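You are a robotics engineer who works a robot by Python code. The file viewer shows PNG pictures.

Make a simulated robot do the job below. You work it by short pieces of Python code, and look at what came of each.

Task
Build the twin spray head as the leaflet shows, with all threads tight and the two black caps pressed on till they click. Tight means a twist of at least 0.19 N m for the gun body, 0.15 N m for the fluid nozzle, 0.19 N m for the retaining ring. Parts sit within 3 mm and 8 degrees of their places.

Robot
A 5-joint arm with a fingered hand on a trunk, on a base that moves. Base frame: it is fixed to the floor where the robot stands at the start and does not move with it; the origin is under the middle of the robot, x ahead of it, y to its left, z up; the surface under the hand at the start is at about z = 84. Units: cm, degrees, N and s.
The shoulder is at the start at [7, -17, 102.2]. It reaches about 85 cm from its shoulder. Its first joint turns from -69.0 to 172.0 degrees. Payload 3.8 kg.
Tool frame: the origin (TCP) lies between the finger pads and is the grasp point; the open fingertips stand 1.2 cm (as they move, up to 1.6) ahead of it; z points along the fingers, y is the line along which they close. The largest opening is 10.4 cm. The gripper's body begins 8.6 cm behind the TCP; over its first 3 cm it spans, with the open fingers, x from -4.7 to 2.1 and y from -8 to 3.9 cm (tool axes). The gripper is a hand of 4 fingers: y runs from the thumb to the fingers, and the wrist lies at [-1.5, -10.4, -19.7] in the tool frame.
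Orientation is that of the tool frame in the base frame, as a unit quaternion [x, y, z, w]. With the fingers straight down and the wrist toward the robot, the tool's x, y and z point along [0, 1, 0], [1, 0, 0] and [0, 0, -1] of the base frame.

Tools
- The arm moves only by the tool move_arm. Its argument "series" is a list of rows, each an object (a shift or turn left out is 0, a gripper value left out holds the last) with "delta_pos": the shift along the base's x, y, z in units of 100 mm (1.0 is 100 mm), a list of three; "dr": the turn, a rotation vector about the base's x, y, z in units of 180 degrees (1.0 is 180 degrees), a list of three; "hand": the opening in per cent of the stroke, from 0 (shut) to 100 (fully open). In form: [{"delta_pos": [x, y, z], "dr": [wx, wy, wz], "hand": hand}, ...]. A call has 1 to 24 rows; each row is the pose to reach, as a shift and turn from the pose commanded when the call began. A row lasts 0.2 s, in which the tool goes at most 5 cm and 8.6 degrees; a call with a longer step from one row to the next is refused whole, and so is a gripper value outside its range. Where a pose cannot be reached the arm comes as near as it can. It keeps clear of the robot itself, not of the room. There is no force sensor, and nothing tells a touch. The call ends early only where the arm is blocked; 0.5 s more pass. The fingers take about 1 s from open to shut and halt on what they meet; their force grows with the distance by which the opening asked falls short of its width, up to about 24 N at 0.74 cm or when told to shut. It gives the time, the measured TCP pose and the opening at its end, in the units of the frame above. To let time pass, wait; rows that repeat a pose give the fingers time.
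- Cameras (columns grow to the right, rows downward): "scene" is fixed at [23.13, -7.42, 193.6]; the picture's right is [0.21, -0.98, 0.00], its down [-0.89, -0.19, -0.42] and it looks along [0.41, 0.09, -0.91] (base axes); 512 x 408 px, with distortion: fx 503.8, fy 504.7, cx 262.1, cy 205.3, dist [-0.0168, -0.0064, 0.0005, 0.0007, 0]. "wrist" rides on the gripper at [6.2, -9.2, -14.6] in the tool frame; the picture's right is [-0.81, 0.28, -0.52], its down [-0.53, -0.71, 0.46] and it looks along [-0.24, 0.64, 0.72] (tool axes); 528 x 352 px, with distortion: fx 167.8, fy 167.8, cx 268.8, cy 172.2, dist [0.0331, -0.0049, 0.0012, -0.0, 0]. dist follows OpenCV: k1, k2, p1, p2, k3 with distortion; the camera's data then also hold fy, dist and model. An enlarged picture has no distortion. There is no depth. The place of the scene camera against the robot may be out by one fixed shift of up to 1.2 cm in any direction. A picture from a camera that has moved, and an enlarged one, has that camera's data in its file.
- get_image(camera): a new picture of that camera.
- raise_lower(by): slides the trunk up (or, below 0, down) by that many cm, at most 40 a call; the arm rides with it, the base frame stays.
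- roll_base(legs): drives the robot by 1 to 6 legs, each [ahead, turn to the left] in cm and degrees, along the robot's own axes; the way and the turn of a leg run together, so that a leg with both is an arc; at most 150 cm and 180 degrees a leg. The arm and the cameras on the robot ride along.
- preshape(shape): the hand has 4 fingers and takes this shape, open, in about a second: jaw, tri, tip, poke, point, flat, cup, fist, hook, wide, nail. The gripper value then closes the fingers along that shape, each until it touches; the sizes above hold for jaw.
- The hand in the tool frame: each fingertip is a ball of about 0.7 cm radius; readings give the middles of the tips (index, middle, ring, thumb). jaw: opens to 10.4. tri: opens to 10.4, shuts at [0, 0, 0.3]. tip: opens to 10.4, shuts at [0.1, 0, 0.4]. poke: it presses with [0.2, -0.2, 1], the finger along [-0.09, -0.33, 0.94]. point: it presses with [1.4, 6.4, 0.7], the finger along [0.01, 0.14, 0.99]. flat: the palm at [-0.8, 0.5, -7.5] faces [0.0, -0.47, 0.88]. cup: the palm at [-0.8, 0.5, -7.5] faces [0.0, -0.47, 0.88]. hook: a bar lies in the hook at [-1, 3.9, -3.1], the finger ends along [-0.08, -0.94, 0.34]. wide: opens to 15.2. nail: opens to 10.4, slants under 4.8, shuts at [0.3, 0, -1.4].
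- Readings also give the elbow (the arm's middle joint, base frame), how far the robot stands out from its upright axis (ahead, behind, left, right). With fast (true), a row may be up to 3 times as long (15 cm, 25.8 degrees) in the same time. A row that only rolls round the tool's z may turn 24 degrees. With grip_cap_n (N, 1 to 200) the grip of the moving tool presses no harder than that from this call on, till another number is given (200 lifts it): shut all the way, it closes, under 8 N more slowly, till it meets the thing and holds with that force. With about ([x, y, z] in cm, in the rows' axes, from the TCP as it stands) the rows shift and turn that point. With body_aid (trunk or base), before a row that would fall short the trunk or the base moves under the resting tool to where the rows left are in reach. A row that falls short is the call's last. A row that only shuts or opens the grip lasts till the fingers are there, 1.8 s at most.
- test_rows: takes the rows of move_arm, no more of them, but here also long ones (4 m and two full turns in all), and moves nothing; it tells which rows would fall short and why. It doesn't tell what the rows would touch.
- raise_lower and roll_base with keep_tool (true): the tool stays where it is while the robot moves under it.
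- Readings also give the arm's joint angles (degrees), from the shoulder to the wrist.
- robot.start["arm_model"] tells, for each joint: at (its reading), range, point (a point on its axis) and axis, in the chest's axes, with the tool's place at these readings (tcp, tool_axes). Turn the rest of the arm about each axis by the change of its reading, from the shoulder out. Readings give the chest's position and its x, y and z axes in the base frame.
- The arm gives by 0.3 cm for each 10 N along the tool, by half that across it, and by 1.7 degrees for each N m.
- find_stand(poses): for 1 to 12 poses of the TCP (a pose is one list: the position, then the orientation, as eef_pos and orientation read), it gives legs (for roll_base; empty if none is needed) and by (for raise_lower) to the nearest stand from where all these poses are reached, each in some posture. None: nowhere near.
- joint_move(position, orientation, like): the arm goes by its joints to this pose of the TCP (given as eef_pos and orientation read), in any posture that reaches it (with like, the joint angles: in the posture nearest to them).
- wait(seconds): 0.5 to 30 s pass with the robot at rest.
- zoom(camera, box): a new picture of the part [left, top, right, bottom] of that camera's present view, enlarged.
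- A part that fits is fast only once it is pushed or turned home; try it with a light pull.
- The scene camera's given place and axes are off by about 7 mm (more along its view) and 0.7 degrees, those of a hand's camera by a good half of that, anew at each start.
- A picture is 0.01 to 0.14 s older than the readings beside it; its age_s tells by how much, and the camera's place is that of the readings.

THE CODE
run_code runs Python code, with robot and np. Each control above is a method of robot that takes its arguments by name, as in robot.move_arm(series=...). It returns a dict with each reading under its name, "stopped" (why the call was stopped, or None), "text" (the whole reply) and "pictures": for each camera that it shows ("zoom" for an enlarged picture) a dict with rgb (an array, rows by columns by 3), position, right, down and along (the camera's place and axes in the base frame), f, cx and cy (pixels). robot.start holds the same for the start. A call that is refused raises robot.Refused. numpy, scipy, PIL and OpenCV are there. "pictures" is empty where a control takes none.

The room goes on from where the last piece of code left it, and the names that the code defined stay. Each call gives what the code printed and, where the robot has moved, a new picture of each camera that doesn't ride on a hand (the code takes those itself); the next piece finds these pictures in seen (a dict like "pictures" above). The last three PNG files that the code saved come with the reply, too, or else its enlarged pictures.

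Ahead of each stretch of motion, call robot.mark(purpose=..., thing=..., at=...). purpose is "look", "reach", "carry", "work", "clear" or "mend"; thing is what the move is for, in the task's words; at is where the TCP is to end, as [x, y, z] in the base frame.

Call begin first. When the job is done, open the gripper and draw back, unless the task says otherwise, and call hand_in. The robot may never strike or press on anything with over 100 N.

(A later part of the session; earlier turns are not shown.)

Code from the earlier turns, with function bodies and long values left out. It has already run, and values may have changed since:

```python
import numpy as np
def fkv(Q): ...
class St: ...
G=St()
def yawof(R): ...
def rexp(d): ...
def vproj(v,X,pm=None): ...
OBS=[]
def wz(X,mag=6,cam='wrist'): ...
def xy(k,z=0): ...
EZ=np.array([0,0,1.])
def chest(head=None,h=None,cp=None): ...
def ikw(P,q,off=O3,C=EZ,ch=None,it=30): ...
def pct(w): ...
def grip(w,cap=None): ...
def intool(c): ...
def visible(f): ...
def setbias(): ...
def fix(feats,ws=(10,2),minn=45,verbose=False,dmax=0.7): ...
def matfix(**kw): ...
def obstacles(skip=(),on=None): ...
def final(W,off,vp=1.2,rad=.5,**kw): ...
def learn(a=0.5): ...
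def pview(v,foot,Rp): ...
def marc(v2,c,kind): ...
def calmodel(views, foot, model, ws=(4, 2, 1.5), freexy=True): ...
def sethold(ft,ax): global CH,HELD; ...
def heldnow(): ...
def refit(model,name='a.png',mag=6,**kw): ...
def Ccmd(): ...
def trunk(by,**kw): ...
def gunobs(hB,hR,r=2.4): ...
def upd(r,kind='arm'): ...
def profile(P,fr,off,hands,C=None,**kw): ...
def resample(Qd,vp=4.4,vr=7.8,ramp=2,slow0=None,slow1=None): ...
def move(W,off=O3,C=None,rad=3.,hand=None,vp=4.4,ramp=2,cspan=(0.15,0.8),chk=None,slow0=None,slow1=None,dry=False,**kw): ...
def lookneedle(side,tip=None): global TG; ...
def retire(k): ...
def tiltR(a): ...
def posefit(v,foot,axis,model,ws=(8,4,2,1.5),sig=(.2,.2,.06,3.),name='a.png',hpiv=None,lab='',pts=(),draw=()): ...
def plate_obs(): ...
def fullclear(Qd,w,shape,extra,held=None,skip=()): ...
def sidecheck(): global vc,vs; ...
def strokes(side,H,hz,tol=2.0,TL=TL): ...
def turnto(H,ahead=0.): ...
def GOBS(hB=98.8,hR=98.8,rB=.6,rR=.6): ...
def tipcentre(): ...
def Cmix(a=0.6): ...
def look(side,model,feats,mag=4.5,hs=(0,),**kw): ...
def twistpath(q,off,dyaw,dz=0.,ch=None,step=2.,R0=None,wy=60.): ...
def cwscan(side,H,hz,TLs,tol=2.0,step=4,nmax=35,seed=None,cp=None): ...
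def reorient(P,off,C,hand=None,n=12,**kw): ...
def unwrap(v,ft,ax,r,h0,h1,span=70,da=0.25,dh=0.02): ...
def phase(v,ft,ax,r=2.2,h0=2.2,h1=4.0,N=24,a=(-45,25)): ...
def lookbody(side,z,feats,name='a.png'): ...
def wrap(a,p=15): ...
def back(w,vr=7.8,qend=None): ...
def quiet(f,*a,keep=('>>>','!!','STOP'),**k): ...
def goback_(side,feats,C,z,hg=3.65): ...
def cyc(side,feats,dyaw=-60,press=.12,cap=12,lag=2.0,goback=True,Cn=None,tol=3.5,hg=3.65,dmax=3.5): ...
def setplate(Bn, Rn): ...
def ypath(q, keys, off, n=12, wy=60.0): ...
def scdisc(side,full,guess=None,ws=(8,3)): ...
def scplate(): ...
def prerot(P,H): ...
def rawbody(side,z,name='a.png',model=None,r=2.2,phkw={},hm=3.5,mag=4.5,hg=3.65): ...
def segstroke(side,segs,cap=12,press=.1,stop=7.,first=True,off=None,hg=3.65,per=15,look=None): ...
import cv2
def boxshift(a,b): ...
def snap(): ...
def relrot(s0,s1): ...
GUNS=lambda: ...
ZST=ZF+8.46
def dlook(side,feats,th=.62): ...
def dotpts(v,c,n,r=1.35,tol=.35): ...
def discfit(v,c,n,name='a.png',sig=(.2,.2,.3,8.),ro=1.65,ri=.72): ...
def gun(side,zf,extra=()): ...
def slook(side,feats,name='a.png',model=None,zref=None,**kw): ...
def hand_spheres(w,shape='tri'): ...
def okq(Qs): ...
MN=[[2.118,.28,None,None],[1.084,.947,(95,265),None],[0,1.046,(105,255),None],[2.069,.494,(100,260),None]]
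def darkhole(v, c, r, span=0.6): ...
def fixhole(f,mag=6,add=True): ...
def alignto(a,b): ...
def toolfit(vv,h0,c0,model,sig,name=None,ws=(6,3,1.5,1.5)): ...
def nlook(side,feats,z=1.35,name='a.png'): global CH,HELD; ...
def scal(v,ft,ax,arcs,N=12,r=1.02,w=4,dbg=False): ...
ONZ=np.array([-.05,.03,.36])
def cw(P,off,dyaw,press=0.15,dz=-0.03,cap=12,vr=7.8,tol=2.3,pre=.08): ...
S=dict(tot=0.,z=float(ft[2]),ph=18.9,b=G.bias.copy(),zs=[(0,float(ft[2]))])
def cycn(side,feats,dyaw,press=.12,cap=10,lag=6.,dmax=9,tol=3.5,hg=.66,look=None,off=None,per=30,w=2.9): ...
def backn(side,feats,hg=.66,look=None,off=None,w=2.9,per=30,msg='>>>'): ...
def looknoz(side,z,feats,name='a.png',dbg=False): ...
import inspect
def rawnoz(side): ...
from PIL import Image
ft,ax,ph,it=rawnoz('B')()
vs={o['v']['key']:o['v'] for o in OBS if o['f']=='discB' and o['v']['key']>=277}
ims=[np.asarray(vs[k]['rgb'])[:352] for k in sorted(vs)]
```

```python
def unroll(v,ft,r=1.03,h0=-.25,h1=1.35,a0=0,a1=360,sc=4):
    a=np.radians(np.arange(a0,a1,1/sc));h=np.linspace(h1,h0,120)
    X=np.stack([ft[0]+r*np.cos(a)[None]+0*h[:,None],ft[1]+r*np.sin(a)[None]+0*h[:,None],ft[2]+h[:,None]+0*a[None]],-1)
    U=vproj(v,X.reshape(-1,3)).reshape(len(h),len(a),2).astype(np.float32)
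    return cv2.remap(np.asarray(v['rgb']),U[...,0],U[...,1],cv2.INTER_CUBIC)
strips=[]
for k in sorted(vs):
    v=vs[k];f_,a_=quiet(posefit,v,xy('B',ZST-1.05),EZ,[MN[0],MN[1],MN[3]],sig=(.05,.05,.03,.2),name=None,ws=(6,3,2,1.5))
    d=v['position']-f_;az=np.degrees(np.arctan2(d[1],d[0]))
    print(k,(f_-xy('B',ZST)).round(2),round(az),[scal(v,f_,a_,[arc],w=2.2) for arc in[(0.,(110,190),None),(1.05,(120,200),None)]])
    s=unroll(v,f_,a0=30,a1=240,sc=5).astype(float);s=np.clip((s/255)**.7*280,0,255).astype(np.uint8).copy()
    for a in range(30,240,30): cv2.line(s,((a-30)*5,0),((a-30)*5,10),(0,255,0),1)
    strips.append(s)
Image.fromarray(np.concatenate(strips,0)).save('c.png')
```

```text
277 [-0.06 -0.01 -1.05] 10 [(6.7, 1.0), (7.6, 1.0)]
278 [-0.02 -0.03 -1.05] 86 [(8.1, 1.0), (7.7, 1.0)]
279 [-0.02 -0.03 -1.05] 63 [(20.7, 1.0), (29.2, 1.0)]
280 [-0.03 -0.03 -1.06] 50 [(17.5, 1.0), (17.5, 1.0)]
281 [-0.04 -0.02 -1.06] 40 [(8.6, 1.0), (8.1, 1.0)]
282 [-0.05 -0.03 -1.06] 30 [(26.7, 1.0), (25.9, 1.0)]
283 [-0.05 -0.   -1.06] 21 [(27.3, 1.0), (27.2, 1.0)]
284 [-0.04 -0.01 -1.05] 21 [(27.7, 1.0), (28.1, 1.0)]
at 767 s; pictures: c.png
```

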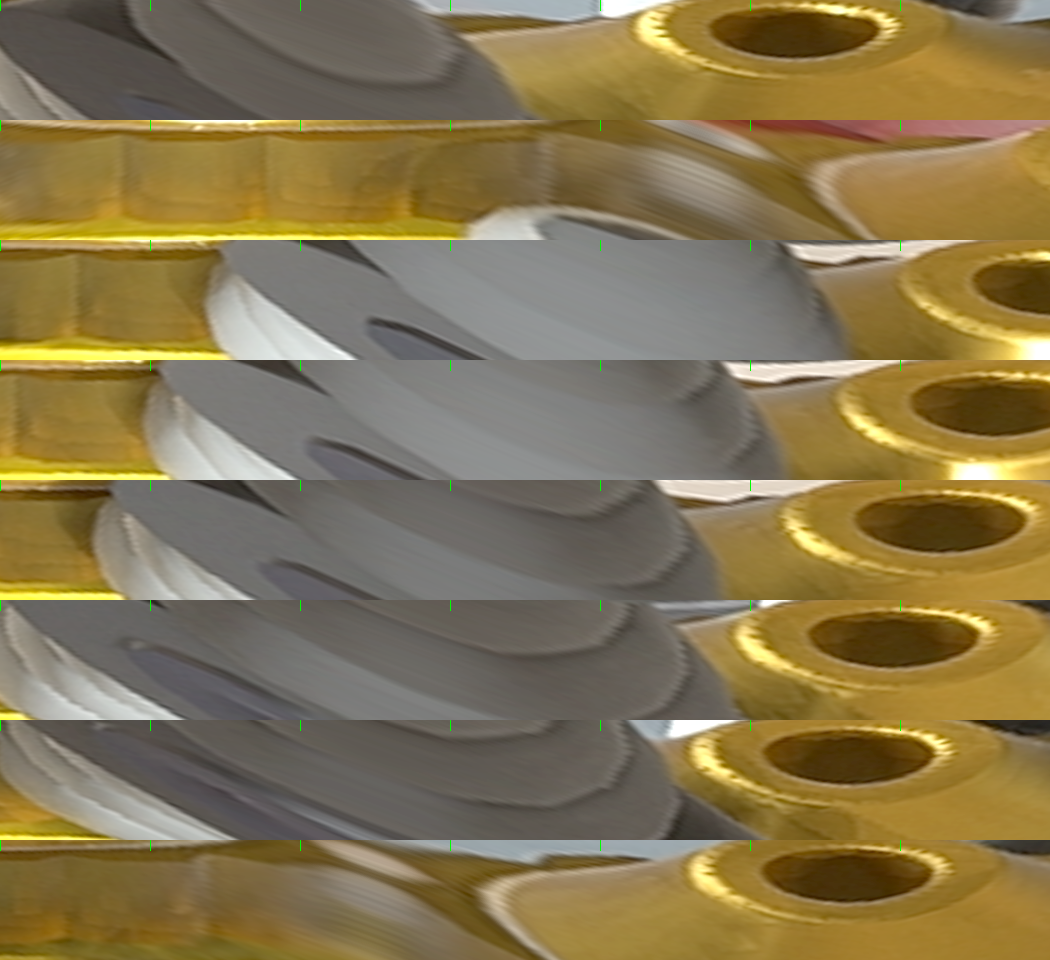

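```python
def circ3(T):
    A=np.c_[2*T[:,:2],np.ones(3)];x=np.linalg.solve(A,(T[:,:2]**2).sum(1));return x[:2],np.sqrt(x[2]+x[:2]@x[:2])
for i in range(100,284):
    l=G.log[i]
    if l.get('shape')=='tri':
        T=np.array(l['fingertips'])[[0,1,3]];c,r=circ3(T)
        print(i,l['time_s'],l['opening'],'r %.2f'%r,c.round(2),T[:,2],l['eef_pos'][2],end=' | ' if i%2 else '\n')
```

```text
0.27] 93.66
109 278.1 3.7 r 2.68 [ 0.2  -0.06] [0.42 0.42 0.19] 93.69 | 110 282.2 5.55 r 3.68 [-0.28 -0.01] [0.4  0.41 0.27] 93.75
111 286.3 3.73 r 2.71 [ 0.13 -0.1 ] [0.39 0.44 0.2 ] 93.48 | 112 290.4 5.57 r 3.62 [ 0.14 -0.02] [0.45 0.45 0.24] 93.69
113 294.2 3.55 r 2.65 [ 0.02 -0.08] [0.45 0.39 0.2 ] 93.62 | 114 298.2 5.61 r 3.59 [-0.05  0.02] [0.38 0.42 0.31] 93.66
115 301.9 3.67 r 2.68 [-0.18 -0.1 ] [0.4  0.43 0.36] 93.68 | 116 306.0 5.58 r 3.58 [-0.14  0.02] [0.37 0.41 0.3 ] 93.8
117 310.1 3.64 r 2.70 [ 0.35 -0.1 ] [0.4  0.43 0.18] 93.67 | 118 314.0 5.69 r 3.63 [0.03 0.02] [0.37 0.39 0.27] 93.64
119 318.3 3.02 r 2.25 [ 0.59 -0.05] [0.38 0.07 0.16] 93.64 | 120 319.9 7.03 r 4.37 [-0.   -0.04] [0.39 0.32 0.27] 93.64
121 323.7 7.01 r 4.37 [-0.   -0.04] [0.39 0.32 0.27] 101.39 | 122 326.4 6.37 r 4.02 [-0.22  0.07] [0.46 0.29 0.29] 88.9
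123 328.2 3.78 r 2.72 [ 0.   -0.18] [0.36 0.34 0.32] 88.82 | 124 332.8 3.7 r 2.71 [-0.27 -0.2 ] [0.37 0.37 0.32] 104.17
125 334.0 3.67 r 2.67 [-0.06 -0.23] [0.37 0.41 0.32] 104.23 | 126 336.7 3.67 r 2.67 [-0.06 -0.23] [0.37 0.41 0.32] 98.5
127 338.9 3.59 r 2.70 [-0.19 -0.21] [0.37 0.37 0.32] 95.41 | 128 340.4 3.58 r 2.63 [-0.03 -0.2 ] [0.37 0.38 0.26] 94.47
129 342.3 5.77 r 3.71 [0.2  0.03] [0.41 0.38 0.24] 94.19 | 130 343.7 5.77 r 3.71 [0.2  0.03] [0.41 0.38 0.24] 94.21
131 347.3 3.57 r 2.74 [-0.02 -0.23] [0.25 0.25 0.3 ] 94.15 | 132 350.8 5.64 r 3.59 [0.15 0.05] [0.34 0.29 0.32] 94.19
133 354.3 3.66 r 2.66 [ 0.4  -0.17] [0.39 0.33 0.33] 94.08 | 134 357.8 5.66 r 3.68 [-0.37 -0.01] [0.4  0.47 0.31] 94.18
135 361.3 3.48 r 2.71 [-0.03 -0.23] [0.4  0.48 0.3 ] 94.02 | 136 365.0 5.67 r 3.67 [-0.32 -0.06] [0.38 0.37 0.3 ] 94.14
137 368.5 3.62 r 2.73 [ 0.2  -0.19] [0.4  0.48 0.31] 93.92 | 138 372.4 5.62 r 3.64 [ 0.09 -0.04] [0.36 0.39 0.29] 94.13
139 376.1 3.79 r 2.74 [ 0.22 -0.12] [0.38 0.25 0.31] 94.09 | 140 380.0 5.61 r 3.66 [-0.1  -0.04] [0.36 0.29 0.38] 94.1
141 383.5 3.64 r 2.74 [ 0.18 -0.14] [0.36 0.36 0.32] 93.93 | 142 387.2 5.63 r 3.60 [0.21 0.01] [0.37 0.43 0.34] 94.09
143 391.1 3.36 r 2.70 [ 0.05 -0.26] [0.37 0.44 0.24] 93.99 | 144 394.8 5.71 r 3.59 [ 0.08 -0.01] [0.47 0.36 0.34] 94.15
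145 398.3 3.55 r 2.66 [-0.18 -0.25] [0.42 0.35 0.3 ] 93.93 | 146 402.2 5.63 r 3.60 [0.08 0.02] [0.5  0.42 0.32] 93.95
147 406.1 3.5 r 2.70 [ 0.06 -0.14] [0.36 0.34 0.36] 93.84 | 148 410.0 5.65 r 3.61 [-0.15  0.01] [0.34 0.4  0.31] 94.11
149 413.9 3.64 r 2.67 [-0.01 -0.15] [0.38 0.4  0.32] 93.98 | 150 417.7 5.65 r 3.60 [0.09 0.02] [0.38 0.4  0.35] 93.87
151 421.2 3.51 r 2.62 [-0.15 -0.21] [0.37 0.45 0.32] 93.77 | 152 425.0 5.67 r 3.58 [-0.13  0.04] [0.44 0.39 0.29] 94.01
153 429.4 3.52 r 2.67 [-0.1  -0.15] [0.41 0.39 0.35] 93.82 | 154 433.2 5.55 r 3.62 [-0.16  0.01] [0.48 0.37 0.24] 93.82
155 437.0 3.66 r 2.67 [ 0.09 -0.15] [0.37 0.39 0.37] 93.77 | 156 440.7 5.68 r 3.64 [ 0.05 -0.02] [0.33 0.38 0.29] 93.66
157 444.0 3.59 r 2.68 [ 0.07 -0.13] [0.4  0.34 0.28] 93.76 | 158 447.7 5.63 r 3.60 [-0.04 -0.01] [0.49 0.39 0.29] 93.91
159 451.4 3.67 r 2.65 [-0.   -0.17] [0.48 0.3  0.27] 93.64 | 160 454.9 5.61 r 3.61 [-0.03 -0.  ] [0.42 0.38 0.28] 93.87
161 458.4 3.6 r 2.69 [ 0.03 -0.1 ] [0.39 0.32 0.24] 93.73 | 162 461.9 5.55 r 3.65 [-0.2   0.01] [0.37 0.36 0.23] 93.85
163 465.6 3.51 r 2.64 [-0.13 -0.24] [0.43 0.43 0.32] 93.79 | 164 469.3 5.6 r 3.59 [0.18 0.01] [0.37 0.34 0.32] 93.8
165 472.6 3.64 r 2.67 [ 0.06 -0.24] [0.31 0.38 0.29] 93.63 | 166 476.1 5.61 r 3.65 [ 0.08 -0.04] [0.36 0.4  0.3 ] 93.67
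167 479.4 3.52 r 2.68 [-0.01 -0.11] [0.41 0.4  0.24] 93.59 | 168 483.0 5.61 r 3.67 [-0.33  0.07] [0.43 0.47 0.28] 93.77
169 486.5 3.64 r 2.70 [ 0.18 -0.09] [0.48 0.37 0.26] 93.5 | 170 490.0 5.58 r 3.57 [0.03 0.03] [0.39 0.36 0.26] 93.75
171 493.7 3.59 r 2.71 [ 0.25 -0.19] [0.4  0.29 0.37] 93.66 | 172 497.4 5.69 r 3.57 [-0.08  0.01] [0.45 0.42 0.28] 93.66
173 499.8 3.55 r 2.67 [-0.14 -0.2 ] [0.38 0.38 0.23] 93.61 | 174 500.6 3.56 r 2.72 [-0.18 -0.23] [0.38 0.4  0.28] 93.6
175 501.4 3.55 r 2.71 [-0.1  -0.24] [0.38 0.46 0.28] 93.49 | 176 502.1 3.57 r 2.71 [-0.1  -0.24] [0.38 0.46 0.28] 93.47
177 502.8 3.48 r 2.61 [-0.1  -0.15] [0.38 0.46 0.26] 93.47 | 178 504.1 5.95 r 3.82 [ 0.02 -0.08] [0.46 0.35 0.33] 93.46
179 506.3 6.49 r 4.08 [-0.11  0.03] [0.35 0.31 0.21] 101.05 | 180 507.8 6.49 r 4.08 [-0.11  0.03] [0.35 0.31 0.21] 101.06
181 509.3 6.17 r 3.91 [ 0.17 -0.02] [0.44 0.37 0.32] 93.56 | 182 511.2 3.68 r 2.70 [ 0.07 -0.23] [0.41 0.27 0.31] 93.62
183 512.1 3.43 r 2.67 [ 0.05 -0.19] [0.4  0.31 0.32] 93.66 | 184 513.6 6.31 r 4.01 [-0.16  0.03] [0.43 0.26 0.18] 93.62
185 517.3 6.31 r 4.01 [-0.16  0.03] [0.43 0.26 0.18] 102.21 | 227 593.2 9.43 r 5.63 [ 0.75 -0.15] [0.38 0.52 0.22] 93.37 | 228 594.7 10.21 r 5.97 [-0.44 -0.02] [0.23 0.38 0.23] 93.38
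229 597.2 3.09 r 2.31 [-0.23  0.02] [0.36 0.4  0.31] 93.35 | 230 598.9 3.09 r 2.31 [-0.23  0.02] [0.36 0.4  0.31] 87.15
231 599.7 3.09 r 2.31 [-0.23  0.02] [0.42 0.4  0.31] 86.07 | 232 600.8 1.49 r 1.67 [-0.1  -0.07] [0.37 0.44 0.33] 86.11
233 602.8 1.32 r 1.49 [-0.03  0.09] [0.42 0.48 0.25] 97.16 | 234 603.3 1.39 r 1.57 [-0.03 -0.01] [0.45 0.48 0.29] 97.2
235 607.1 1.4 r 1.57 [-0.04 -0.01] [0.45 0.3  0.29] 100.58 | 236 608.2 1.4 r 1.54 [-0.04  0.04] [0.45 0.3  0.29] 99.78
237 609.8 1.39 r 1.55 [-0.07  0.05] [0.45 0.39 0.29] 98.83 | 238 611.1 2.94 r 2.36 [-0.05  0.09] [0.34 0.34 0.31] 98.87
239 612.3 2.94 r 2.36 [-0.05  0.09] [0.34 0.34 0.31] 98.53 | 240 615.8 1.21 r 1.55 [-0.15 -0.04] [0.44 0.35 0.31] 98.47
241 619.3 2.77 r 2.30 [0.09 0.07] [0.42 0.44 0.32] 98.57 | 242 623.1 1.21 r 1.54 [-0.16  0.01] [0.39 0.35 0.29] 98.38
243 626.8 2.94 r 2.31 [-0.15 -0.01] [0.43 0.51 0.27] 98.5 | 244 630.9 1.61 r 1.56 [-0.16 -0.02] [0.26 0.42 0.25] 98.39
245 635.3 2.78 r 2.24 [0.03 0.03] [0.42 0.42 0.27] 98.65 | 246 638.7 1.37 r 1.52 [0.04 0.15] [0.3  0.37 0.37] 98.46
247 642.6 2.73 r 2.30 [-0.   -0.04] [0.44 0.41 0.37] 98.5 | 248 646.1 1.28 r 1.51 [-0.02 -0.  ] [0.4  0.38 0.25] 98.36
249 650.0 2.9 r 2.28 [0.04 0.12] [0.42 0.4  0.27] 98.47 | 250 653.3 1.45 r 1.50 [-0.15  0.04] [0.31 0.37 0.2 ] 98.32
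251 657.0 3.12 r 2.26 [-0.14  0.03] [0.43 0.34 0.18] 98.5 | 252 660.5 1.42 r 1.58 [-0.31 -0.02] [0.43 0.38 0.28] 98.4
253 664.4 2.96 r 2.34 [0.09 0.07] [0.38 0.48 0.21] 98.38 | 254 668.8 1.24 r 1.54 [-0.07 -0.05] [0.51 0.31 0.23] 98.35
255 672.7 3.11 r 2.32 [ 0.15 -0.01] [0.42 0.4  0.36] 98.35 | 256 676.5 1.41 r 1.49 [-0.03  0.02] [0.36 0.45 0.31] 98.19
257 681.0 2.92 r 2.21 [-0.06  0.06] [0.41 0.39 0.33] 98.56 | 258 684.3 1.37 r 1.54 [-0.12 -0.  ] [0.38 0.48 0.29] 98.38
259 688.1 3.01 r 2.36 [0.02 0.01] [0.35 0.39 0.34] 98.4 | 260 692.3 1.27 r 1.59 [-0.09 -0.03] [0.43 0.33 0.27] 98.29
261 696.1 3.04 r 2.39 [0.05 0.01] [0.37 0.43 0.31] 98.38 | 262 699.9 1.48 r 1.50 [-0.06 -0.  ] [0.39 0.42 0.1 ] 98.24
263 703.9 2.95 r 2.23 [-0.05  0.  ] [0.39 0.4  0.3 ] 98.23 | 264 707.8 1.25 r 1.55 [-0.06  0.04] [0.37 0.33 0.28] 98.19
265 711.5 2.97 r 2.28 [-0.09  0.03] [0.37 0.39 0.28] 98.19 | 266 715.2 1.29 r 1.54 [-0.06  0.05] [0.43 0.35 0.3 ] 98.23
267 719.6 2.82 r 2.35 [0.24 0.07] [0.4  0.45 0.3 ] 98.19 | 268 723.6 1.07 r 1.54 [-0.1   0.08] [0.37 0.4  0.29] 98.23
269 727.5 2.83 r 2.30 [0.03 0.09] [0.44 0.35 0.32] 98.34 | 270 731.4 1.32 r 1.54 [-0.08  0.04] [0.44 0.38 0.33] 98.17
271 735.5 2.83 r 2.36 [-0.03  0.04] [0.41 0.39 0.37] 98.33 | 272 739.4 1.37 r 1.53 [-0.21  0.14] [0.34 0.44 0.29] 98.09
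273 743.5 2.81 r 2.31 [ 0.13 -0.03] [0.38 0.41 0.24] 98.19 | 274 747.5 1.36 r 1.57 [-0.04  0.03] [0.39 0.39 0.34] 98.19
275 751.4 2.97 r 2.31 [-0.13 -0.02] [0.39 0.42 0.3 ] 98.27 | 276 755.5 1.3 r 1.53 [-0.13  0.02] [0.4  0.35 0.18] 98.11
277 759.4 3.14 r 2.29 [0.04 0.08] [0.27 0.21 0.27] 98.23 | 278 761.6 1.46 r 1.46 [-0.19  0.01] [0.3  0.28 0.24] 98.05
279 762.7 1.41 r 1.46 [-0.19  0.01] [0.3  0.28 0.24] 98.05 | 280 763.9 1.38 r 1.45 [-0.16  0.01] [0.33 0.23 0.24] 98.03
281 764.8 1.33 r 1.35 [-0.29  0.18] [0.33 0.32 0.13] 98.01 | 282 765.6 0.67 r 1.23 [-0.16  0.07] [0.31 0.31 0.17] 98.05
283 767.3 2.94 r 2.32 [0.05 0.05] [0.4  0.48 0.32] 98.0 |
at 767 s; pictures: none, as the robot has not moved
```

```python
for i in [115,117,118,119,120,169,171,172,173,174,175,176,177,178,181,182,183,184]:
    l=G.log[i];T=np.array(l['fingertips'])[[0,1,3]];c,r=circ3(T)
    print(i,l['time_s'],l['opening'],T.ravel(),round(r,2))
Ts=np.array([np.array(G.log[i]['fingertips'])[[0,1,3]] for i in range(131,172,2)]);print(Ts.mean(0).round(2),Ts.std(0).round(2))
Ts=np.array([np.array(G.log[i]['fingertips'])[[0,1,3]] for i in range(132,172,2)]);print(Ts.mean(0).round(2),Ts.std(0).round(2))
Ts=np.array([np.array(G.log[i]['fingertips'])[[0,1,3]] for i in range(240,277,2)]);print(Ts.mean(0).round(2),Ts.std(0).round(2))
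Ts=np.array([np.array(G.log[i]['fingertips'])[[0,1,3]] for i in range(241,277,2)]);print(Ts.mean(0).round(2),Ts.std(0).round(2))
print({k:v for k,v in robot.start.items() if k not in('pictures','text','arm_model')})
```

```text
115 301.9 3.67 [ 0.84  2.38  0.4  -0.79  2.51  0.43  0.02 -2.78  0.36] 2.68
117 310.1 3.64 [ 0.98  2.52  0.4  -0.87  2.3   0.43 -0.04 -2.77  0.18] 2.7
118 314.0 5.69 [ 0.95  3.54  0.37 -0.97  3.52  0.39 -0.02 -3.61  0.27] 3.63
119 318.3 3.02 [ 0.82  2.19  0.38 -0.93  1.61  0.07 -0.12 -2.18  0.16] 2.25
120 319.9 7.03 [ 0.84  4.25  0.39 -0.89  4.24  0.32 -0.07 -4.41  0.27] 4.37
169 486.5 3.64 [ 0.86  2.52  0.48 -0.84  2.41  0.37 -0.08 -2.78  0.26] 2.7
171 493.7 3.59 [ 0.89  2.44  0.4  -0.92  2.25  0.29 -0.08 -2.88  0.37] 2.71
172 497.4 5.69 [ 0.73  3.49  0.45 -0.89  3.49  0.42 -0.05 -3.56  0.28] 3.57
173 499.8 3.55 [ 0.87  2.28  0.38 -0.95  2.35  0.38 -0.13 -2.87  0.23] 2.67
174 500.6 3.56 [ 0.87  2.28  0.38 -0.88  2.4   0.4  -0.16 -2.95  0.28] 2.72
175 501.4 3.55 [ 0.87  2.28  0.38 -0.87  2.35  0.46 -0.16 -2.95  0.28] 2.71
176 502.1 3.57 [ 0.87  2.28  0.38 -0.87  2.35  0.46 -0.16 -2.95  0.28] 2.71
177 502.8 3.48 [ 0.87  2.28  0.38 -0.87  2.35  0.46 -0.23 -2.76  0.26] 2.61
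178 504.1 5.95 [ 0.91  3.64  0.46 -0.86  3.64  0.35 -0.01 -3.9   0.33] 3.82
181 509.3 6.17 [ 0.92  3.82  0.44 -0.84  3.76  0.37 -0.06 -3.93  0.32] 3.91
182 511.2 3.68 [ 0.9   2.34  0.41 -0.92  2.28  0.27 -0.34 -2.89  0.31] 2.7
183 512.1 3.43 [ 1.01  2.3   0.4  -0.96  2.28  0.31 -0.46 -2.81  0.32] 2.67
184 513.6 6.31 [ 0.98  3.88  0.43 -0.93  3.97  0.26  0.03 -3.98  0.18] 4.01
[[ 0.89  2.37  0.39]
 [-0.88  2.34  0.37]
 [-0.08 -2.85  0.3 ]] [[0.05 0.1  0.05]
 [0.06 0.06 0.06]
 [0.06 0.06 0.04]]
[[ 0.89  3.5   0.4 ]
 [-0.86  3.52  0.38]
 [-0.01 -3.61  0.3 ]] [[0.05 0.03 0.05]
 [0.07 0.06 0.05]
 [0.04 0.05 0.04]]
[[ 0.89  1.19  0.39]
 [-0.9   1.33  0.38]
 [-0.   -1.51  0.27]] [[0.03 0.08 0.06]
 [0.04 0.07 0.04]
 [0.06 0.07 0.06]]
[[ 0.9   2.15  0.4 ]
 [-0.88  2.15  0.41]
 [-0.   -2.27  0.3 ]] [[0.06 0.08 0.03]
 [0.05 0.05 0.04]
 [0.03 0.07 0.05]]
{'stopped': None, 'time_s': 0.0, 'eef_pos': [59.93, -0.21, 125.68], 'orientation': [0.707, 0.707, 0.0, 0.001], 'opening': 10.36, 'shape': 'jaw', 'fingertips': [[0.62, 5.86, 0.33], [-1.09, 5.85, 0.38], [-2.84, 5.83, 0.0], [-0.04, -5.86, 0.22]], 'joint angles': [127.0, -14.2, 0.0, 18.4, 0.0, -108.4, 14.2], 'elbow': [31.68, -8.79, 124.47], 'trunk travel left (down, up)': [-47.5, 46.5], 'robot x, y, heading': [-0.21, -0.1, -0.2], 'stands out': [67.4, 27.2, 30.9, 30.9], 'chest position': [0.01, 0.02, 102.29], 'chest axes': [[1.0, 0.0, -0.0001], [0.0, 1.0, 0.0001], [0.0001, -0.0001, 1.0]]}
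at 767 s; pictures: none, as the robot has not moved
```

```python
def nwrench(q):
    p,R,J,_=fkv(np.array(q)[None]);J=J[0].copy();J[:3]/=100;u,s,vt=np.linalg.svd(J);n=u[:,5];n=n/np.linalg.norm(n[3:]);cR=chest()[1];return np.r_[cR@n[:3],cR@n[3:]]
for i in (0,10,22,34,45,56,67,80): print(i,G.twf[i].round(0),nwrench(G.twf[i]).round(2),G.twres[i].round(2))
n=nwrench(G.qc)
W=np.r_[-np.array([.126,.1])/.015,.122/.03,-np.array([.353,-.075,0.])/1.7];print(W.round(3))
lam=-(W[3:5]@n[3:5])/(n[3:5]@n[3:5]);print('no-tilt-moment wrench',(W+lam*n).round(3))
```

```text
0 [  3.  35.  87. -86.  80.] [-0.37 -1.6   1.01  0.95  0.28  0.16] 0.0
10 [  6.  34.  84. -91.  86.] [-0.54 -1.6   0.95  0.98  0.19  0.11] 1.36
22 [ 10.  33.  79. -97.  94.] [-0.74 -1.56  0.86  1.    0.08  0.05] 2.35
34 [  14.   32.   74. -101.  103.] [ 0.95  1.46 -0.78 -1.    0.03  0.01] 2.59
45 [  18.   31.   69. -105.  111.] [ 1.15  1.34 -0.72 -0.99  0.13  0.07] 2.12
56 [  22.   30.   62. -108.  119.] [ 1.38  1.17 -0.68 -0.96  0.23  0.13] 1.0
67 [  27.   29.   54. -110.  127.] [ 1.68  0.95 -0.68 -0.92  0.35  0.18] 0.72
80 [  35.   28.   40. -110.  137.] [-2.32 -0.55  0.87  0.82 -0.54 -0.19] 3.26
[-8.4   -6.667  4.067 -0.208  0.044 -0.   ]
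no-tilt-moment wrench [-8.759 -6.869  4.212 -0.011 -0.03  -0.038]
at 767 s; pictures: none, as the robot has not moved
```

```python
S['z']=ZST-1.055;S['ph']=28.5;S['tot']=-1400.3;HGN=.8
NARC2=[(0.,(110,190),None),(1.05,(120,200),None)]
STR=[]
def rawnoz(side):
    def f():
        quiet(fix,['discB','discR']);G.v=wz(xy(side,S['z']+.9),6)
        ft,ax=quiet(posefit,G.v,xy(side,S['z']),EZ,[MN[0],MN[1],MN[3]],sig=(.04,.04,.05,.2),name='a.png',ws=(6,3,2,1.5))
        ph=scal(G.v,ft,ax,NARC2,w=2.3);T=np.array(G.st['fingertips'])[[0,1,3]]
        print('   foot',(ft-xy(side,ZST)).round(3),[scal(G.v,ft,ax,[a],w=2.3)[0] for a in NARC2],'rt %.2f'%circ3(T)[1],'bias',G.bias.round(2))
        s=unroll(G.v,ft,a0=-60,a1=150,sc=5).astype(float);s=np.clip((s/255)**.7*280,0,255).astype(np.uint8).copy()
        for a in range(0,210,30): cv2.line(s,(a*5,0),(a*5,10),(0,255,0),1)
        STR.append(s);Image.fromarray(np.concatenate(STR[-8:],0)).save('c.png')
        return ft,ax,ph,intool(ft+ax*HGN)
    return f
S['b']=np.array([.33,.06,.17])
robot.mark(purpose='work',thing='fluid nozzle',at=[float(x) for x in xy('B',S['z']+1.15)])
back(2.9,qend=ikw(xy('B',S['z']+HGN)-S['b'],G.tw0,ONZ,S['C'])[0])
ft,ax,ph,it=rawnoz('B')();print(ph,it.round(2));S['ph']=ph[0]
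r=segstroke('B',[14,12],14,press=0.,off=ONZ,hg=HGN,per=30,look=rawnoz('B'),stop=16.)
print(r)
```

```text
foot [ 0.009 -0.044 -1.041] [28.9, 28.1] rt 2.28 bias [0.29 0.13 0.18]
(28.4, 1.0) [-0.08  0.15  0.35]
   foot [-0.035 -0.031 -1.056] [27.3, 26.1] rt 1.48 bias [0.29 0.08 0.09]
at 14 hand -13.6 slip 12.0 sum 12.0 tot -1402 q 0.99 intool [-0.07  0.08  0.27] plate [0. 0.] lag -0.28 -0.31 dq [ 0.9 -0.1 -0.8  0.1 -0.3] tips [ 0.91  1.11 -0.94  1.39 -0.12 -1.36]
   foot [-0.028 -0.024 -1.083] [23.6, 22.5] rt 1.24 bias [0.35 0.05 0.15]
at 26 hand -11.9 slip 8.4 sum 20.4 tot -1405 q 1.0 intool [-0.1   0.04  0.37] plate [0. 0.] lag -0.23 -0.35 dq [ 0.7  0.  -0.8  0.3  0.1] tips [ 0.82  0.78 -0.79  1.21 -0.15 -1.12]
True
at 773 s; pictures: scene, a.png, c.png
```

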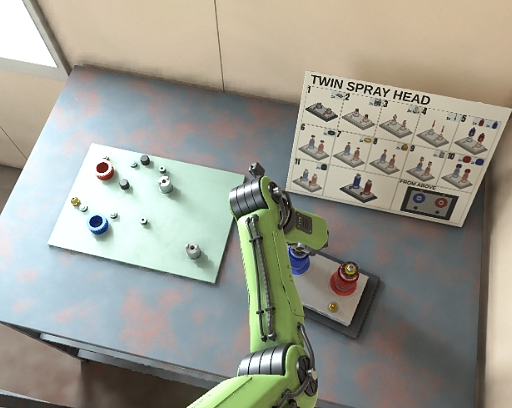

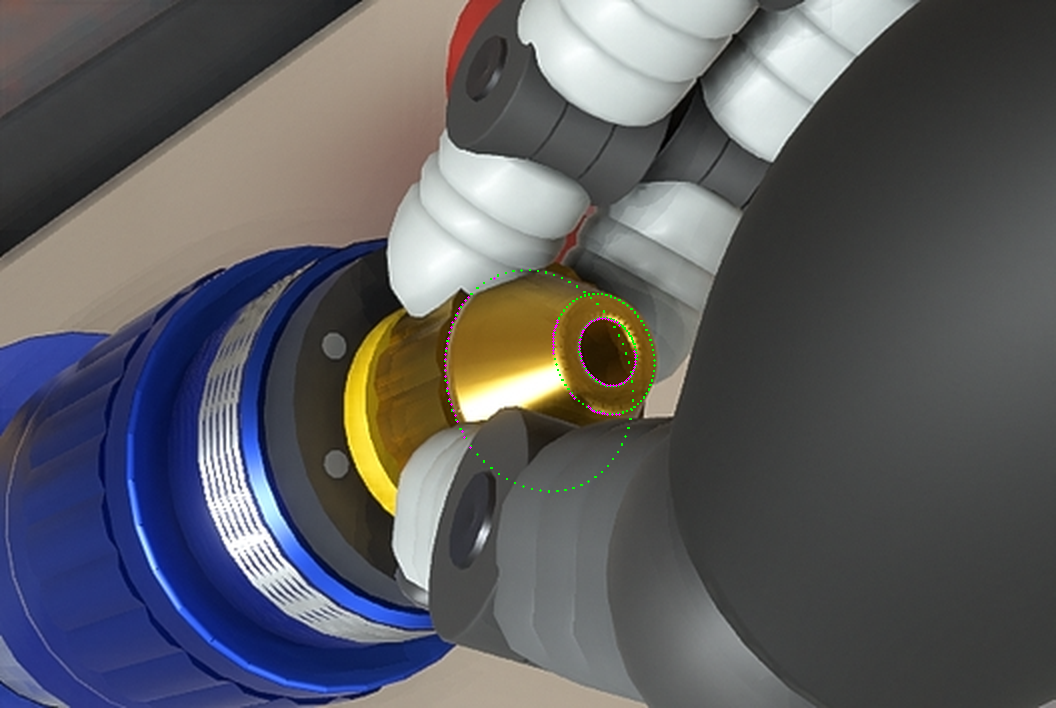

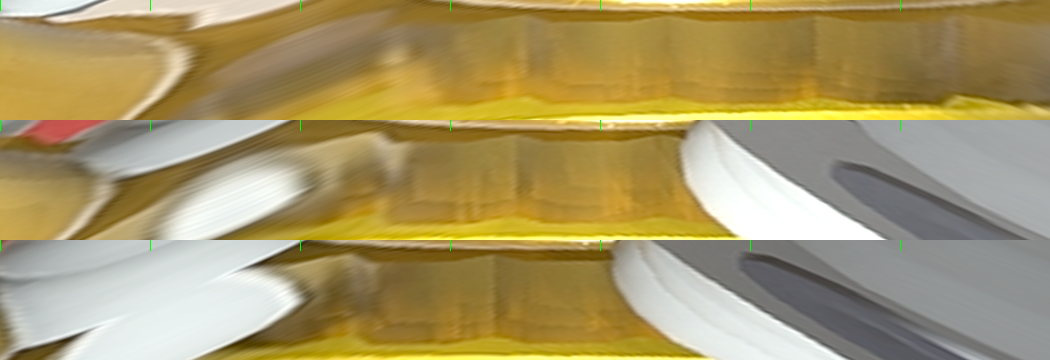

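```python
def torq(s0,s1):
    x=relrot(s0,s1);pos=np.array(s0['full']['position']);d=x[3:]+(rexp(x[:3])-np.eye(3))@(s0['p']-pos)
    W=np.r_[-d[:2]/.015,-d[2]/.03,-x[:3]/1.7];n=nwrench(G.qc);lam=-(W[3:5]@n[3:5])/(n[3:5]@n[3:5]);W2=W+lam*n
    print('wrench on hand',W.round(3),'proj',W2.round(3),'F tool',(G.R.T@W2[:3]).round(1),'n',n[3:].round(2));return W2
s0=snap();q0_=G.q.copy()
grip(pct(2.9))
s1=snap();W=torq(s0,s1);print((G.q-q0_).round(2))
ft,ax,ph,it=rawnoz('B')();print(ph,S['ph'],it)
```

```text
opening 2.84 [[0.94, 2.07, 0.4], [-0.92, 2.21, 0.45], [-2.51, -0.77, -5.64], [-0.09, -2.23, 0.3]]
rot [ 0.059  0.035 -0.023] +- [0.013 0.012 0.006] tcp shift [ 0.003 -0.024 -0.022] inl [33, 26, 0, 28, 42, 23, 21, 5] of 178 | readings [0. 0. 0.] [ 0.09  0.04 -0.02] [ 0.   -0.03 -0.02]
wrench on hand [-0.212  1.606  0.733 -0.035 -0.021  0.014] proj [-0.241  1.551  0.763  0.001 -0.019  0.015] F tool [ 0.  -1.6 -0.6] n [1.   0.04 0.03]
[ 0.1  0.  -0.2  0.1 -0.1]
   foot [-0.028 -0.024 -1.07 ] [23.0, 21.6] rt 2.29 bias [0.35 0.03 0.14]
(22.2, 0.99) 23.3 [-0.095  0.004  0.347]
at 774 s; pictures: scene, a.png, c.png
```

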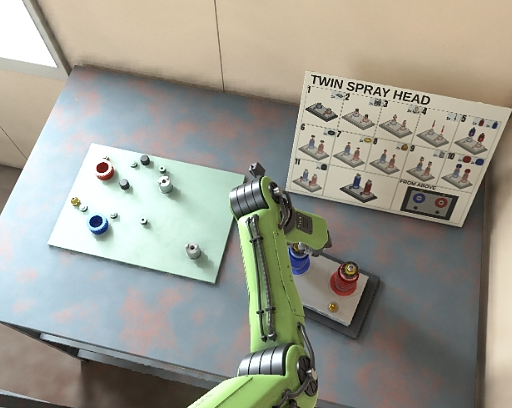

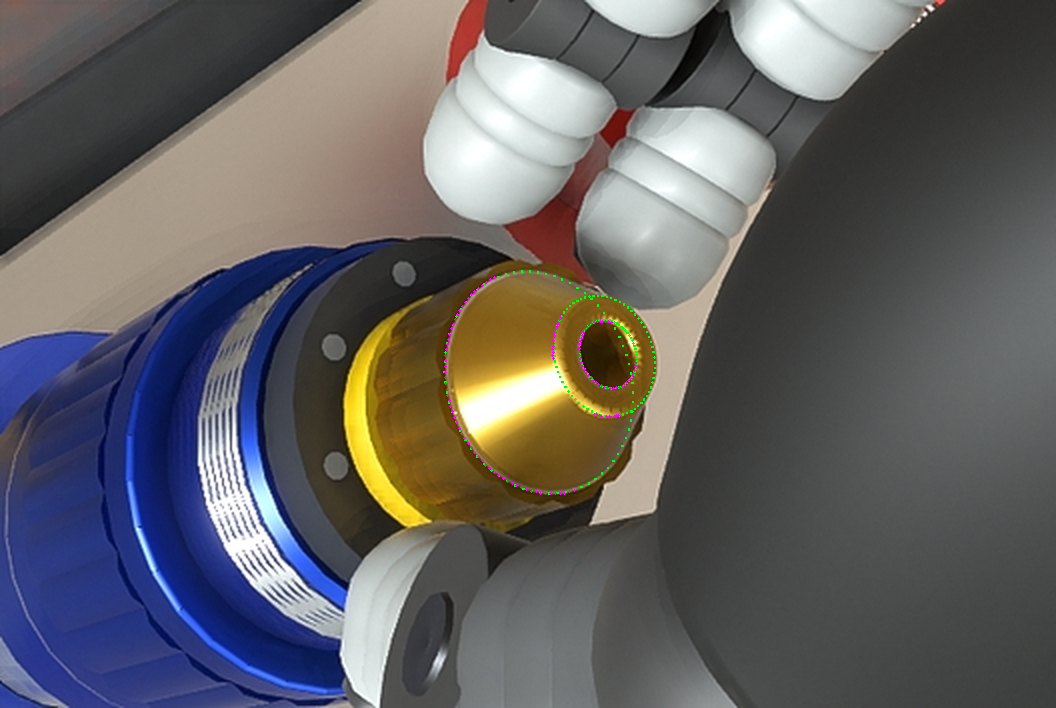

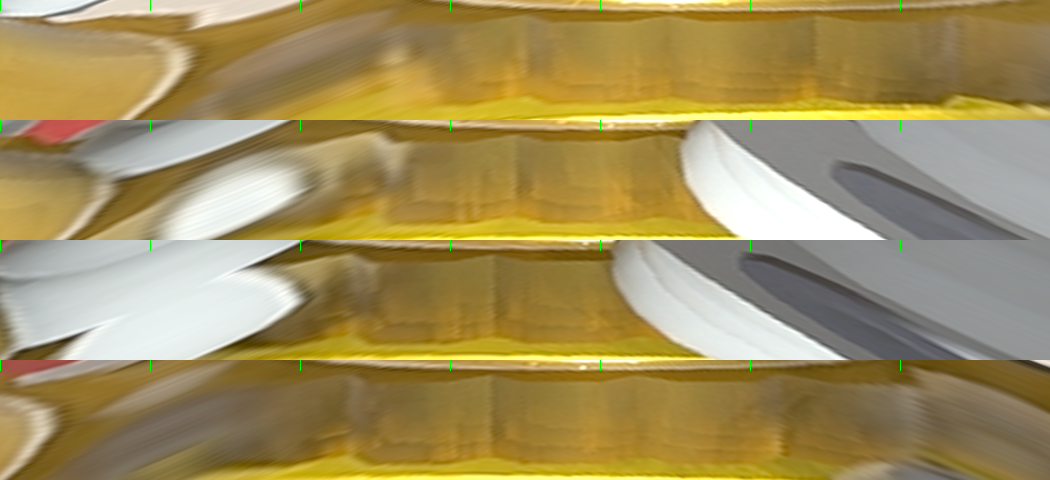

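```python
S['ph']=22.4;S['slip']=0.
grip(0,cap=16);ft,ax,ph,it=rawnoz('B')();print(ph,it.round(2));S['y']=yawof(G.R)
r=segstroke('B',[12],16,first=False,off=ONZ,hg=HGN,per=30,look=rawnoz('B'),stop=16.)
s0=snap();print(G.st['fingertips'],G.st['opening'])
```

```text
opening 0.9 [[0.86, 0.7, 0.35], [-0.94, 0.94, 0.27], [-2.47, -0.65, -6.11], [-0.12, -1.18, 0.21]]
   foot [-0.016 -0.048 -1.059] [24.5, 23.6] rt 1.21 bias [0.44 0.08 0.23]
(24.2, 1.0) [-0.18  0.08  0.43]
   foot [-0.032  0.012 -1.053] [22.7, 20.4] rt 1.12 bias [0.75 0.52 0.53]
at 38 hand -11.8 slip 11.7 sum 11.7 tot -1405 q 0.98 intool [-0.48  0.5   0.73] plate [0. 0.] lag -0.06 -0.12 dq [ 1.5 -0.1 -0.8  0.2 -0.3] tips [ 0.93  0.34 -0.87  1.57 -0.08 -0.37]
[[0.93, 0.34, 0.18], [-0.87, 1.57, 0.57], [-2.53, -0.46, -6.58], [-0.08, -0.37, -0.05]] 0.63
at 777 s; pictures: scene, a.png, c.png
```

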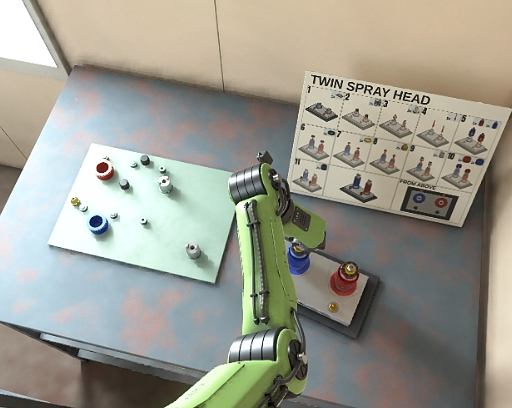

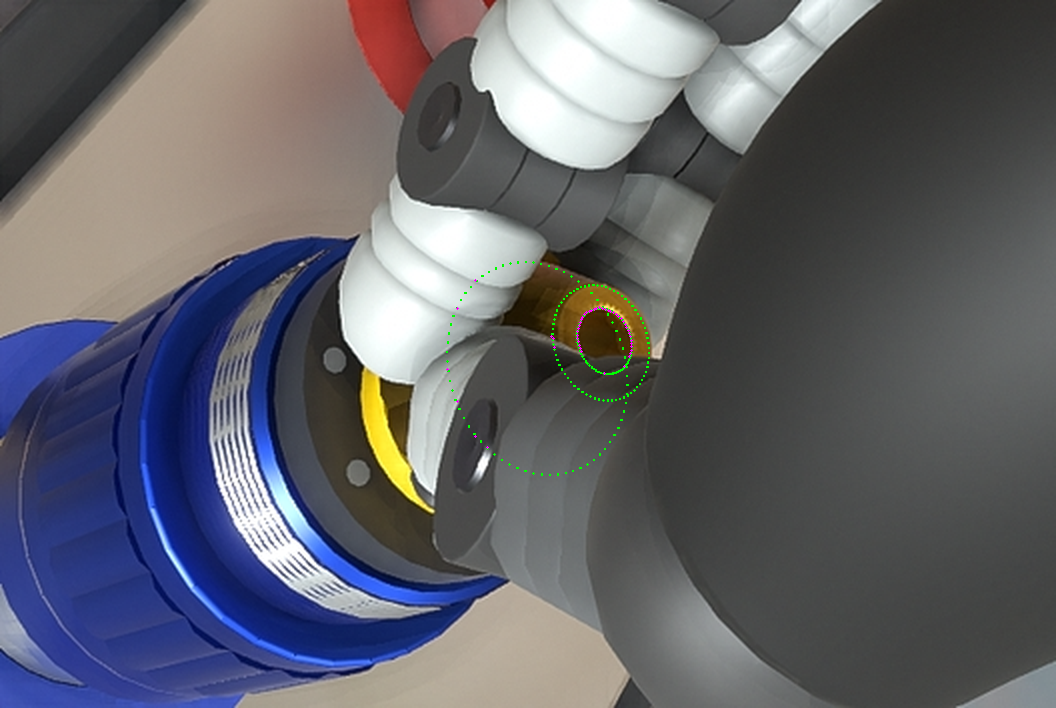

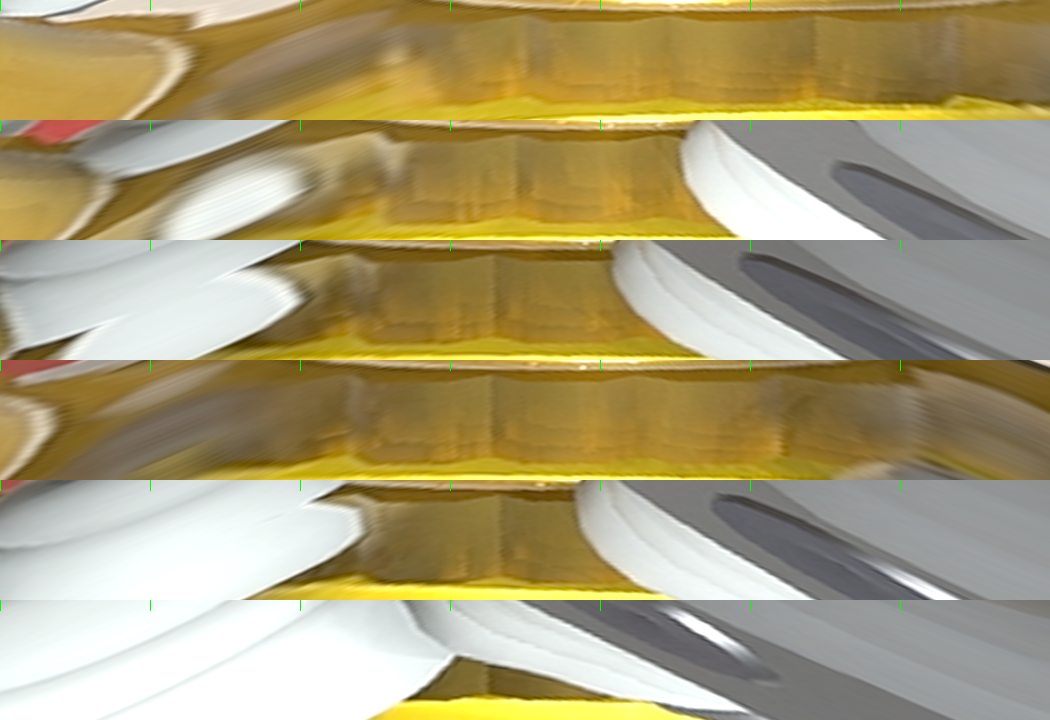

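```python
print(G.st['eef_pos'],G.cmd[0].round(2),(G.q-G.qc).round(2))
Image.fromarray(np.asarray(G.full['rgb'])).resize((1056,704),Image.LANCZOS).save('d.png')
grip(pct(2.9))
print(G.st['eef_pos'],(G.q-G.qc).round(2))
s1=snap();W=torq(s0,s1)
ft,ax,ph,it=rawnoz('B')();print(ph,S['ph'],it)
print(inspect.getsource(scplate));print(scplate())
```

```text
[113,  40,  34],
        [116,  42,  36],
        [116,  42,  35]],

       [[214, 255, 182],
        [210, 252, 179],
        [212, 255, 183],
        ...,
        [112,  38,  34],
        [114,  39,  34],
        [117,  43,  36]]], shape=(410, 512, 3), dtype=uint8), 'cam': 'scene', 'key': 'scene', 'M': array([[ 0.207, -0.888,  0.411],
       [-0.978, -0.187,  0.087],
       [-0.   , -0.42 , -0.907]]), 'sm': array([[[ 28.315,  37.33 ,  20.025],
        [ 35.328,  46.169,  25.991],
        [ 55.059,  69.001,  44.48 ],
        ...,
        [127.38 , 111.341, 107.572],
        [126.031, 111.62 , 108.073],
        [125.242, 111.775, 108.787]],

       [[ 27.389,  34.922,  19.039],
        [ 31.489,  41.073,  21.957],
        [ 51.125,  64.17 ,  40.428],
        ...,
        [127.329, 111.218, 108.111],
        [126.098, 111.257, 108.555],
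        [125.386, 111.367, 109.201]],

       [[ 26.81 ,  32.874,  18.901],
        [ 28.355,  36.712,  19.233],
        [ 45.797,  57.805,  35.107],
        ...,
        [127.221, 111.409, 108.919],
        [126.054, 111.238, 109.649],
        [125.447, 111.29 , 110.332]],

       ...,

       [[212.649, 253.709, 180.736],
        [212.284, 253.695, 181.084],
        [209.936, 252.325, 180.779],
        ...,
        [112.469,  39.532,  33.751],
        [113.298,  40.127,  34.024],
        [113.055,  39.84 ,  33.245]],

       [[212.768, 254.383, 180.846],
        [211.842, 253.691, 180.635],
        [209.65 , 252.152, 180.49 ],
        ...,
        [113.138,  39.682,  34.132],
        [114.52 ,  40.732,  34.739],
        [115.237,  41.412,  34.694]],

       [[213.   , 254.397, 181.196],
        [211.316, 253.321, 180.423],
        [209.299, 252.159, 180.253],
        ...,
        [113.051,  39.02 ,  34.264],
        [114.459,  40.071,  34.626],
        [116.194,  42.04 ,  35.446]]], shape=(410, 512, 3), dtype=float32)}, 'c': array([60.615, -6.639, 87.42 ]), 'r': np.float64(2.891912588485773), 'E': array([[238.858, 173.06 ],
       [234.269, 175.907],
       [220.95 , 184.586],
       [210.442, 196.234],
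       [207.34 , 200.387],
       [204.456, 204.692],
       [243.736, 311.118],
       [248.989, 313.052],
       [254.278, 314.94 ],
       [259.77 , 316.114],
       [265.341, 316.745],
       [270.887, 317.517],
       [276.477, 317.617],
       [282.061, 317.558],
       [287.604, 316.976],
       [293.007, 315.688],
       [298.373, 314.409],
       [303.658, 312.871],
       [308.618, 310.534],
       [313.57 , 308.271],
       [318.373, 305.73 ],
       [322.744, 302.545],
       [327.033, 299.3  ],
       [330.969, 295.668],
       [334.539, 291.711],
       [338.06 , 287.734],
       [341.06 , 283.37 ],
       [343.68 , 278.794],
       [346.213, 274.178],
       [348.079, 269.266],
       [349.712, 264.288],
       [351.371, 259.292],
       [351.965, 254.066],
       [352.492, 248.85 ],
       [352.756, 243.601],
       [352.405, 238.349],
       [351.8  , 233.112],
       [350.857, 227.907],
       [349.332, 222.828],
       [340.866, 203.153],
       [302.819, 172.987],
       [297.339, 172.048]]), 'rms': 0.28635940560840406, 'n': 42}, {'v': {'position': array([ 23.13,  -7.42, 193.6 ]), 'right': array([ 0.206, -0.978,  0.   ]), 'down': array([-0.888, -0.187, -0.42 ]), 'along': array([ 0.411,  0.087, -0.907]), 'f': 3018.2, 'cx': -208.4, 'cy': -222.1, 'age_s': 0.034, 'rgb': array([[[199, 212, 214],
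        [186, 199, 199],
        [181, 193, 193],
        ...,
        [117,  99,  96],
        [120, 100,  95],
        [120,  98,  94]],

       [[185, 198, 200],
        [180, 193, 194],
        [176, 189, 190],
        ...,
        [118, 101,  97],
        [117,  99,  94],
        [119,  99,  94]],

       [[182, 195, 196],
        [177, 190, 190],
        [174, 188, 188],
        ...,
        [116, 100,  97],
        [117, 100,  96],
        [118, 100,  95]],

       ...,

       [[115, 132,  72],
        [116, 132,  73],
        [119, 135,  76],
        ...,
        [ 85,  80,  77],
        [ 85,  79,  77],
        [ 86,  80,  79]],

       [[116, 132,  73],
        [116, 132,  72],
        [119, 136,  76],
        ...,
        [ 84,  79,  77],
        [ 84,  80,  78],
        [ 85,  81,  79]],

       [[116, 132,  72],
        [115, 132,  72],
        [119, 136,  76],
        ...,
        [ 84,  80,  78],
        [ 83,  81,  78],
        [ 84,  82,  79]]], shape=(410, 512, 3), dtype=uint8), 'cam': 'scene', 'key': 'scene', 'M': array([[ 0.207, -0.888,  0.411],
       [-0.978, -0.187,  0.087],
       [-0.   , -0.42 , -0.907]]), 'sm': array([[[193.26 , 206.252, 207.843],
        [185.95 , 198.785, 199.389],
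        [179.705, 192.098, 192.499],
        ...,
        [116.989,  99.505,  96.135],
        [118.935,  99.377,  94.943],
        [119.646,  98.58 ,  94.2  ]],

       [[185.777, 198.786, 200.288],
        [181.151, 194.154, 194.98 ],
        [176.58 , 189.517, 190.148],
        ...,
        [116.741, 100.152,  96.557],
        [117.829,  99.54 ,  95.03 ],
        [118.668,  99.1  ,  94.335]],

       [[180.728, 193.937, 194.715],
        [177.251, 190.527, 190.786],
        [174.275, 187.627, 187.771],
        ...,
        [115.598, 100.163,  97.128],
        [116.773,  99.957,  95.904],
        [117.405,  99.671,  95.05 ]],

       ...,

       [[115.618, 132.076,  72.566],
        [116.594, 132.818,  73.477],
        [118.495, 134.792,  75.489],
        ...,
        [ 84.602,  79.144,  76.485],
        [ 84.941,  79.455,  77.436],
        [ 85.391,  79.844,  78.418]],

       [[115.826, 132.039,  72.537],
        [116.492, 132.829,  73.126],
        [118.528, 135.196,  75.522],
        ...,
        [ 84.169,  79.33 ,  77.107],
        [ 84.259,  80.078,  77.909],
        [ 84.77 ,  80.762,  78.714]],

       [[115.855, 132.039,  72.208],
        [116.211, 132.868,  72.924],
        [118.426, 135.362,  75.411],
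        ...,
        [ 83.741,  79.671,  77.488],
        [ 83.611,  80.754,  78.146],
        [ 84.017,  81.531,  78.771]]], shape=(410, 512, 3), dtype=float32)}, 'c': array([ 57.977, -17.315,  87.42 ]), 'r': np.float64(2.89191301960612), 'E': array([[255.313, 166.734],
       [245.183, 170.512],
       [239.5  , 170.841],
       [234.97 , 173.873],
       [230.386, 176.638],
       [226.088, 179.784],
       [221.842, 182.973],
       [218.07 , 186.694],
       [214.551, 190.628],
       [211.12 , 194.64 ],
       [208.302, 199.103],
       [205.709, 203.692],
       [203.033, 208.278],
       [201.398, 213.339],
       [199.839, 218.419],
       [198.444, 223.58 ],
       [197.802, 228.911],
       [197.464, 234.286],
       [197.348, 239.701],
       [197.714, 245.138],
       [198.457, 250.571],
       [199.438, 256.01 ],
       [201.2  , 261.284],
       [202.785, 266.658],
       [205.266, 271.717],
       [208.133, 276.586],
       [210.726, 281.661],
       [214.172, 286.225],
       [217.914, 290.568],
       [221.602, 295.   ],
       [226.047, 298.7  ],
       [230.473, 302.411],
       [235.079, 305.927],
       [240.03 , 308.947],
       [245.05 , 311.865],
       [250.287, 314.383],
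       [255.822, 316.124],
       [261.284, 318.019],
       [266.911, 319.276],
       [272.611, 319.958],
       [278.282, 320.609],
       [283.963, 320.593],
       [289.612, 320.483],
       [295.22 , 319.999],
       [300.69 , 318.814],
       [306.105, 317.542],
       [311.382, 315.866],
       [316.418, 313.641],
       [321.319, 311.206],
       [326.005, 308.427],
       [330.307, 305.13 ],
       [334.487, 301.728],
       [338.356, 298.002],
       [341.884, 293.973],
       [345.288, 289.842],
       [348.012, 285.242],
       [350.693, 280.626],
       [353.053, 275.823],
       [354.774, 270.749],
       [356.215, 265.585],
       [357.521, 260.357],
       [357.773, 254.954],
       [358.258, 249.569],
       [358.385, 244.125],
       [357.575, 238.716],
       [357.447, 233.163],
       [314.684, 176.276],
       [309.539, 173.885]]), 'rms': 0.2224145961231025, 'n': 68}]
at 778 s; pictures: scene, d.png, a.png, c.png
```

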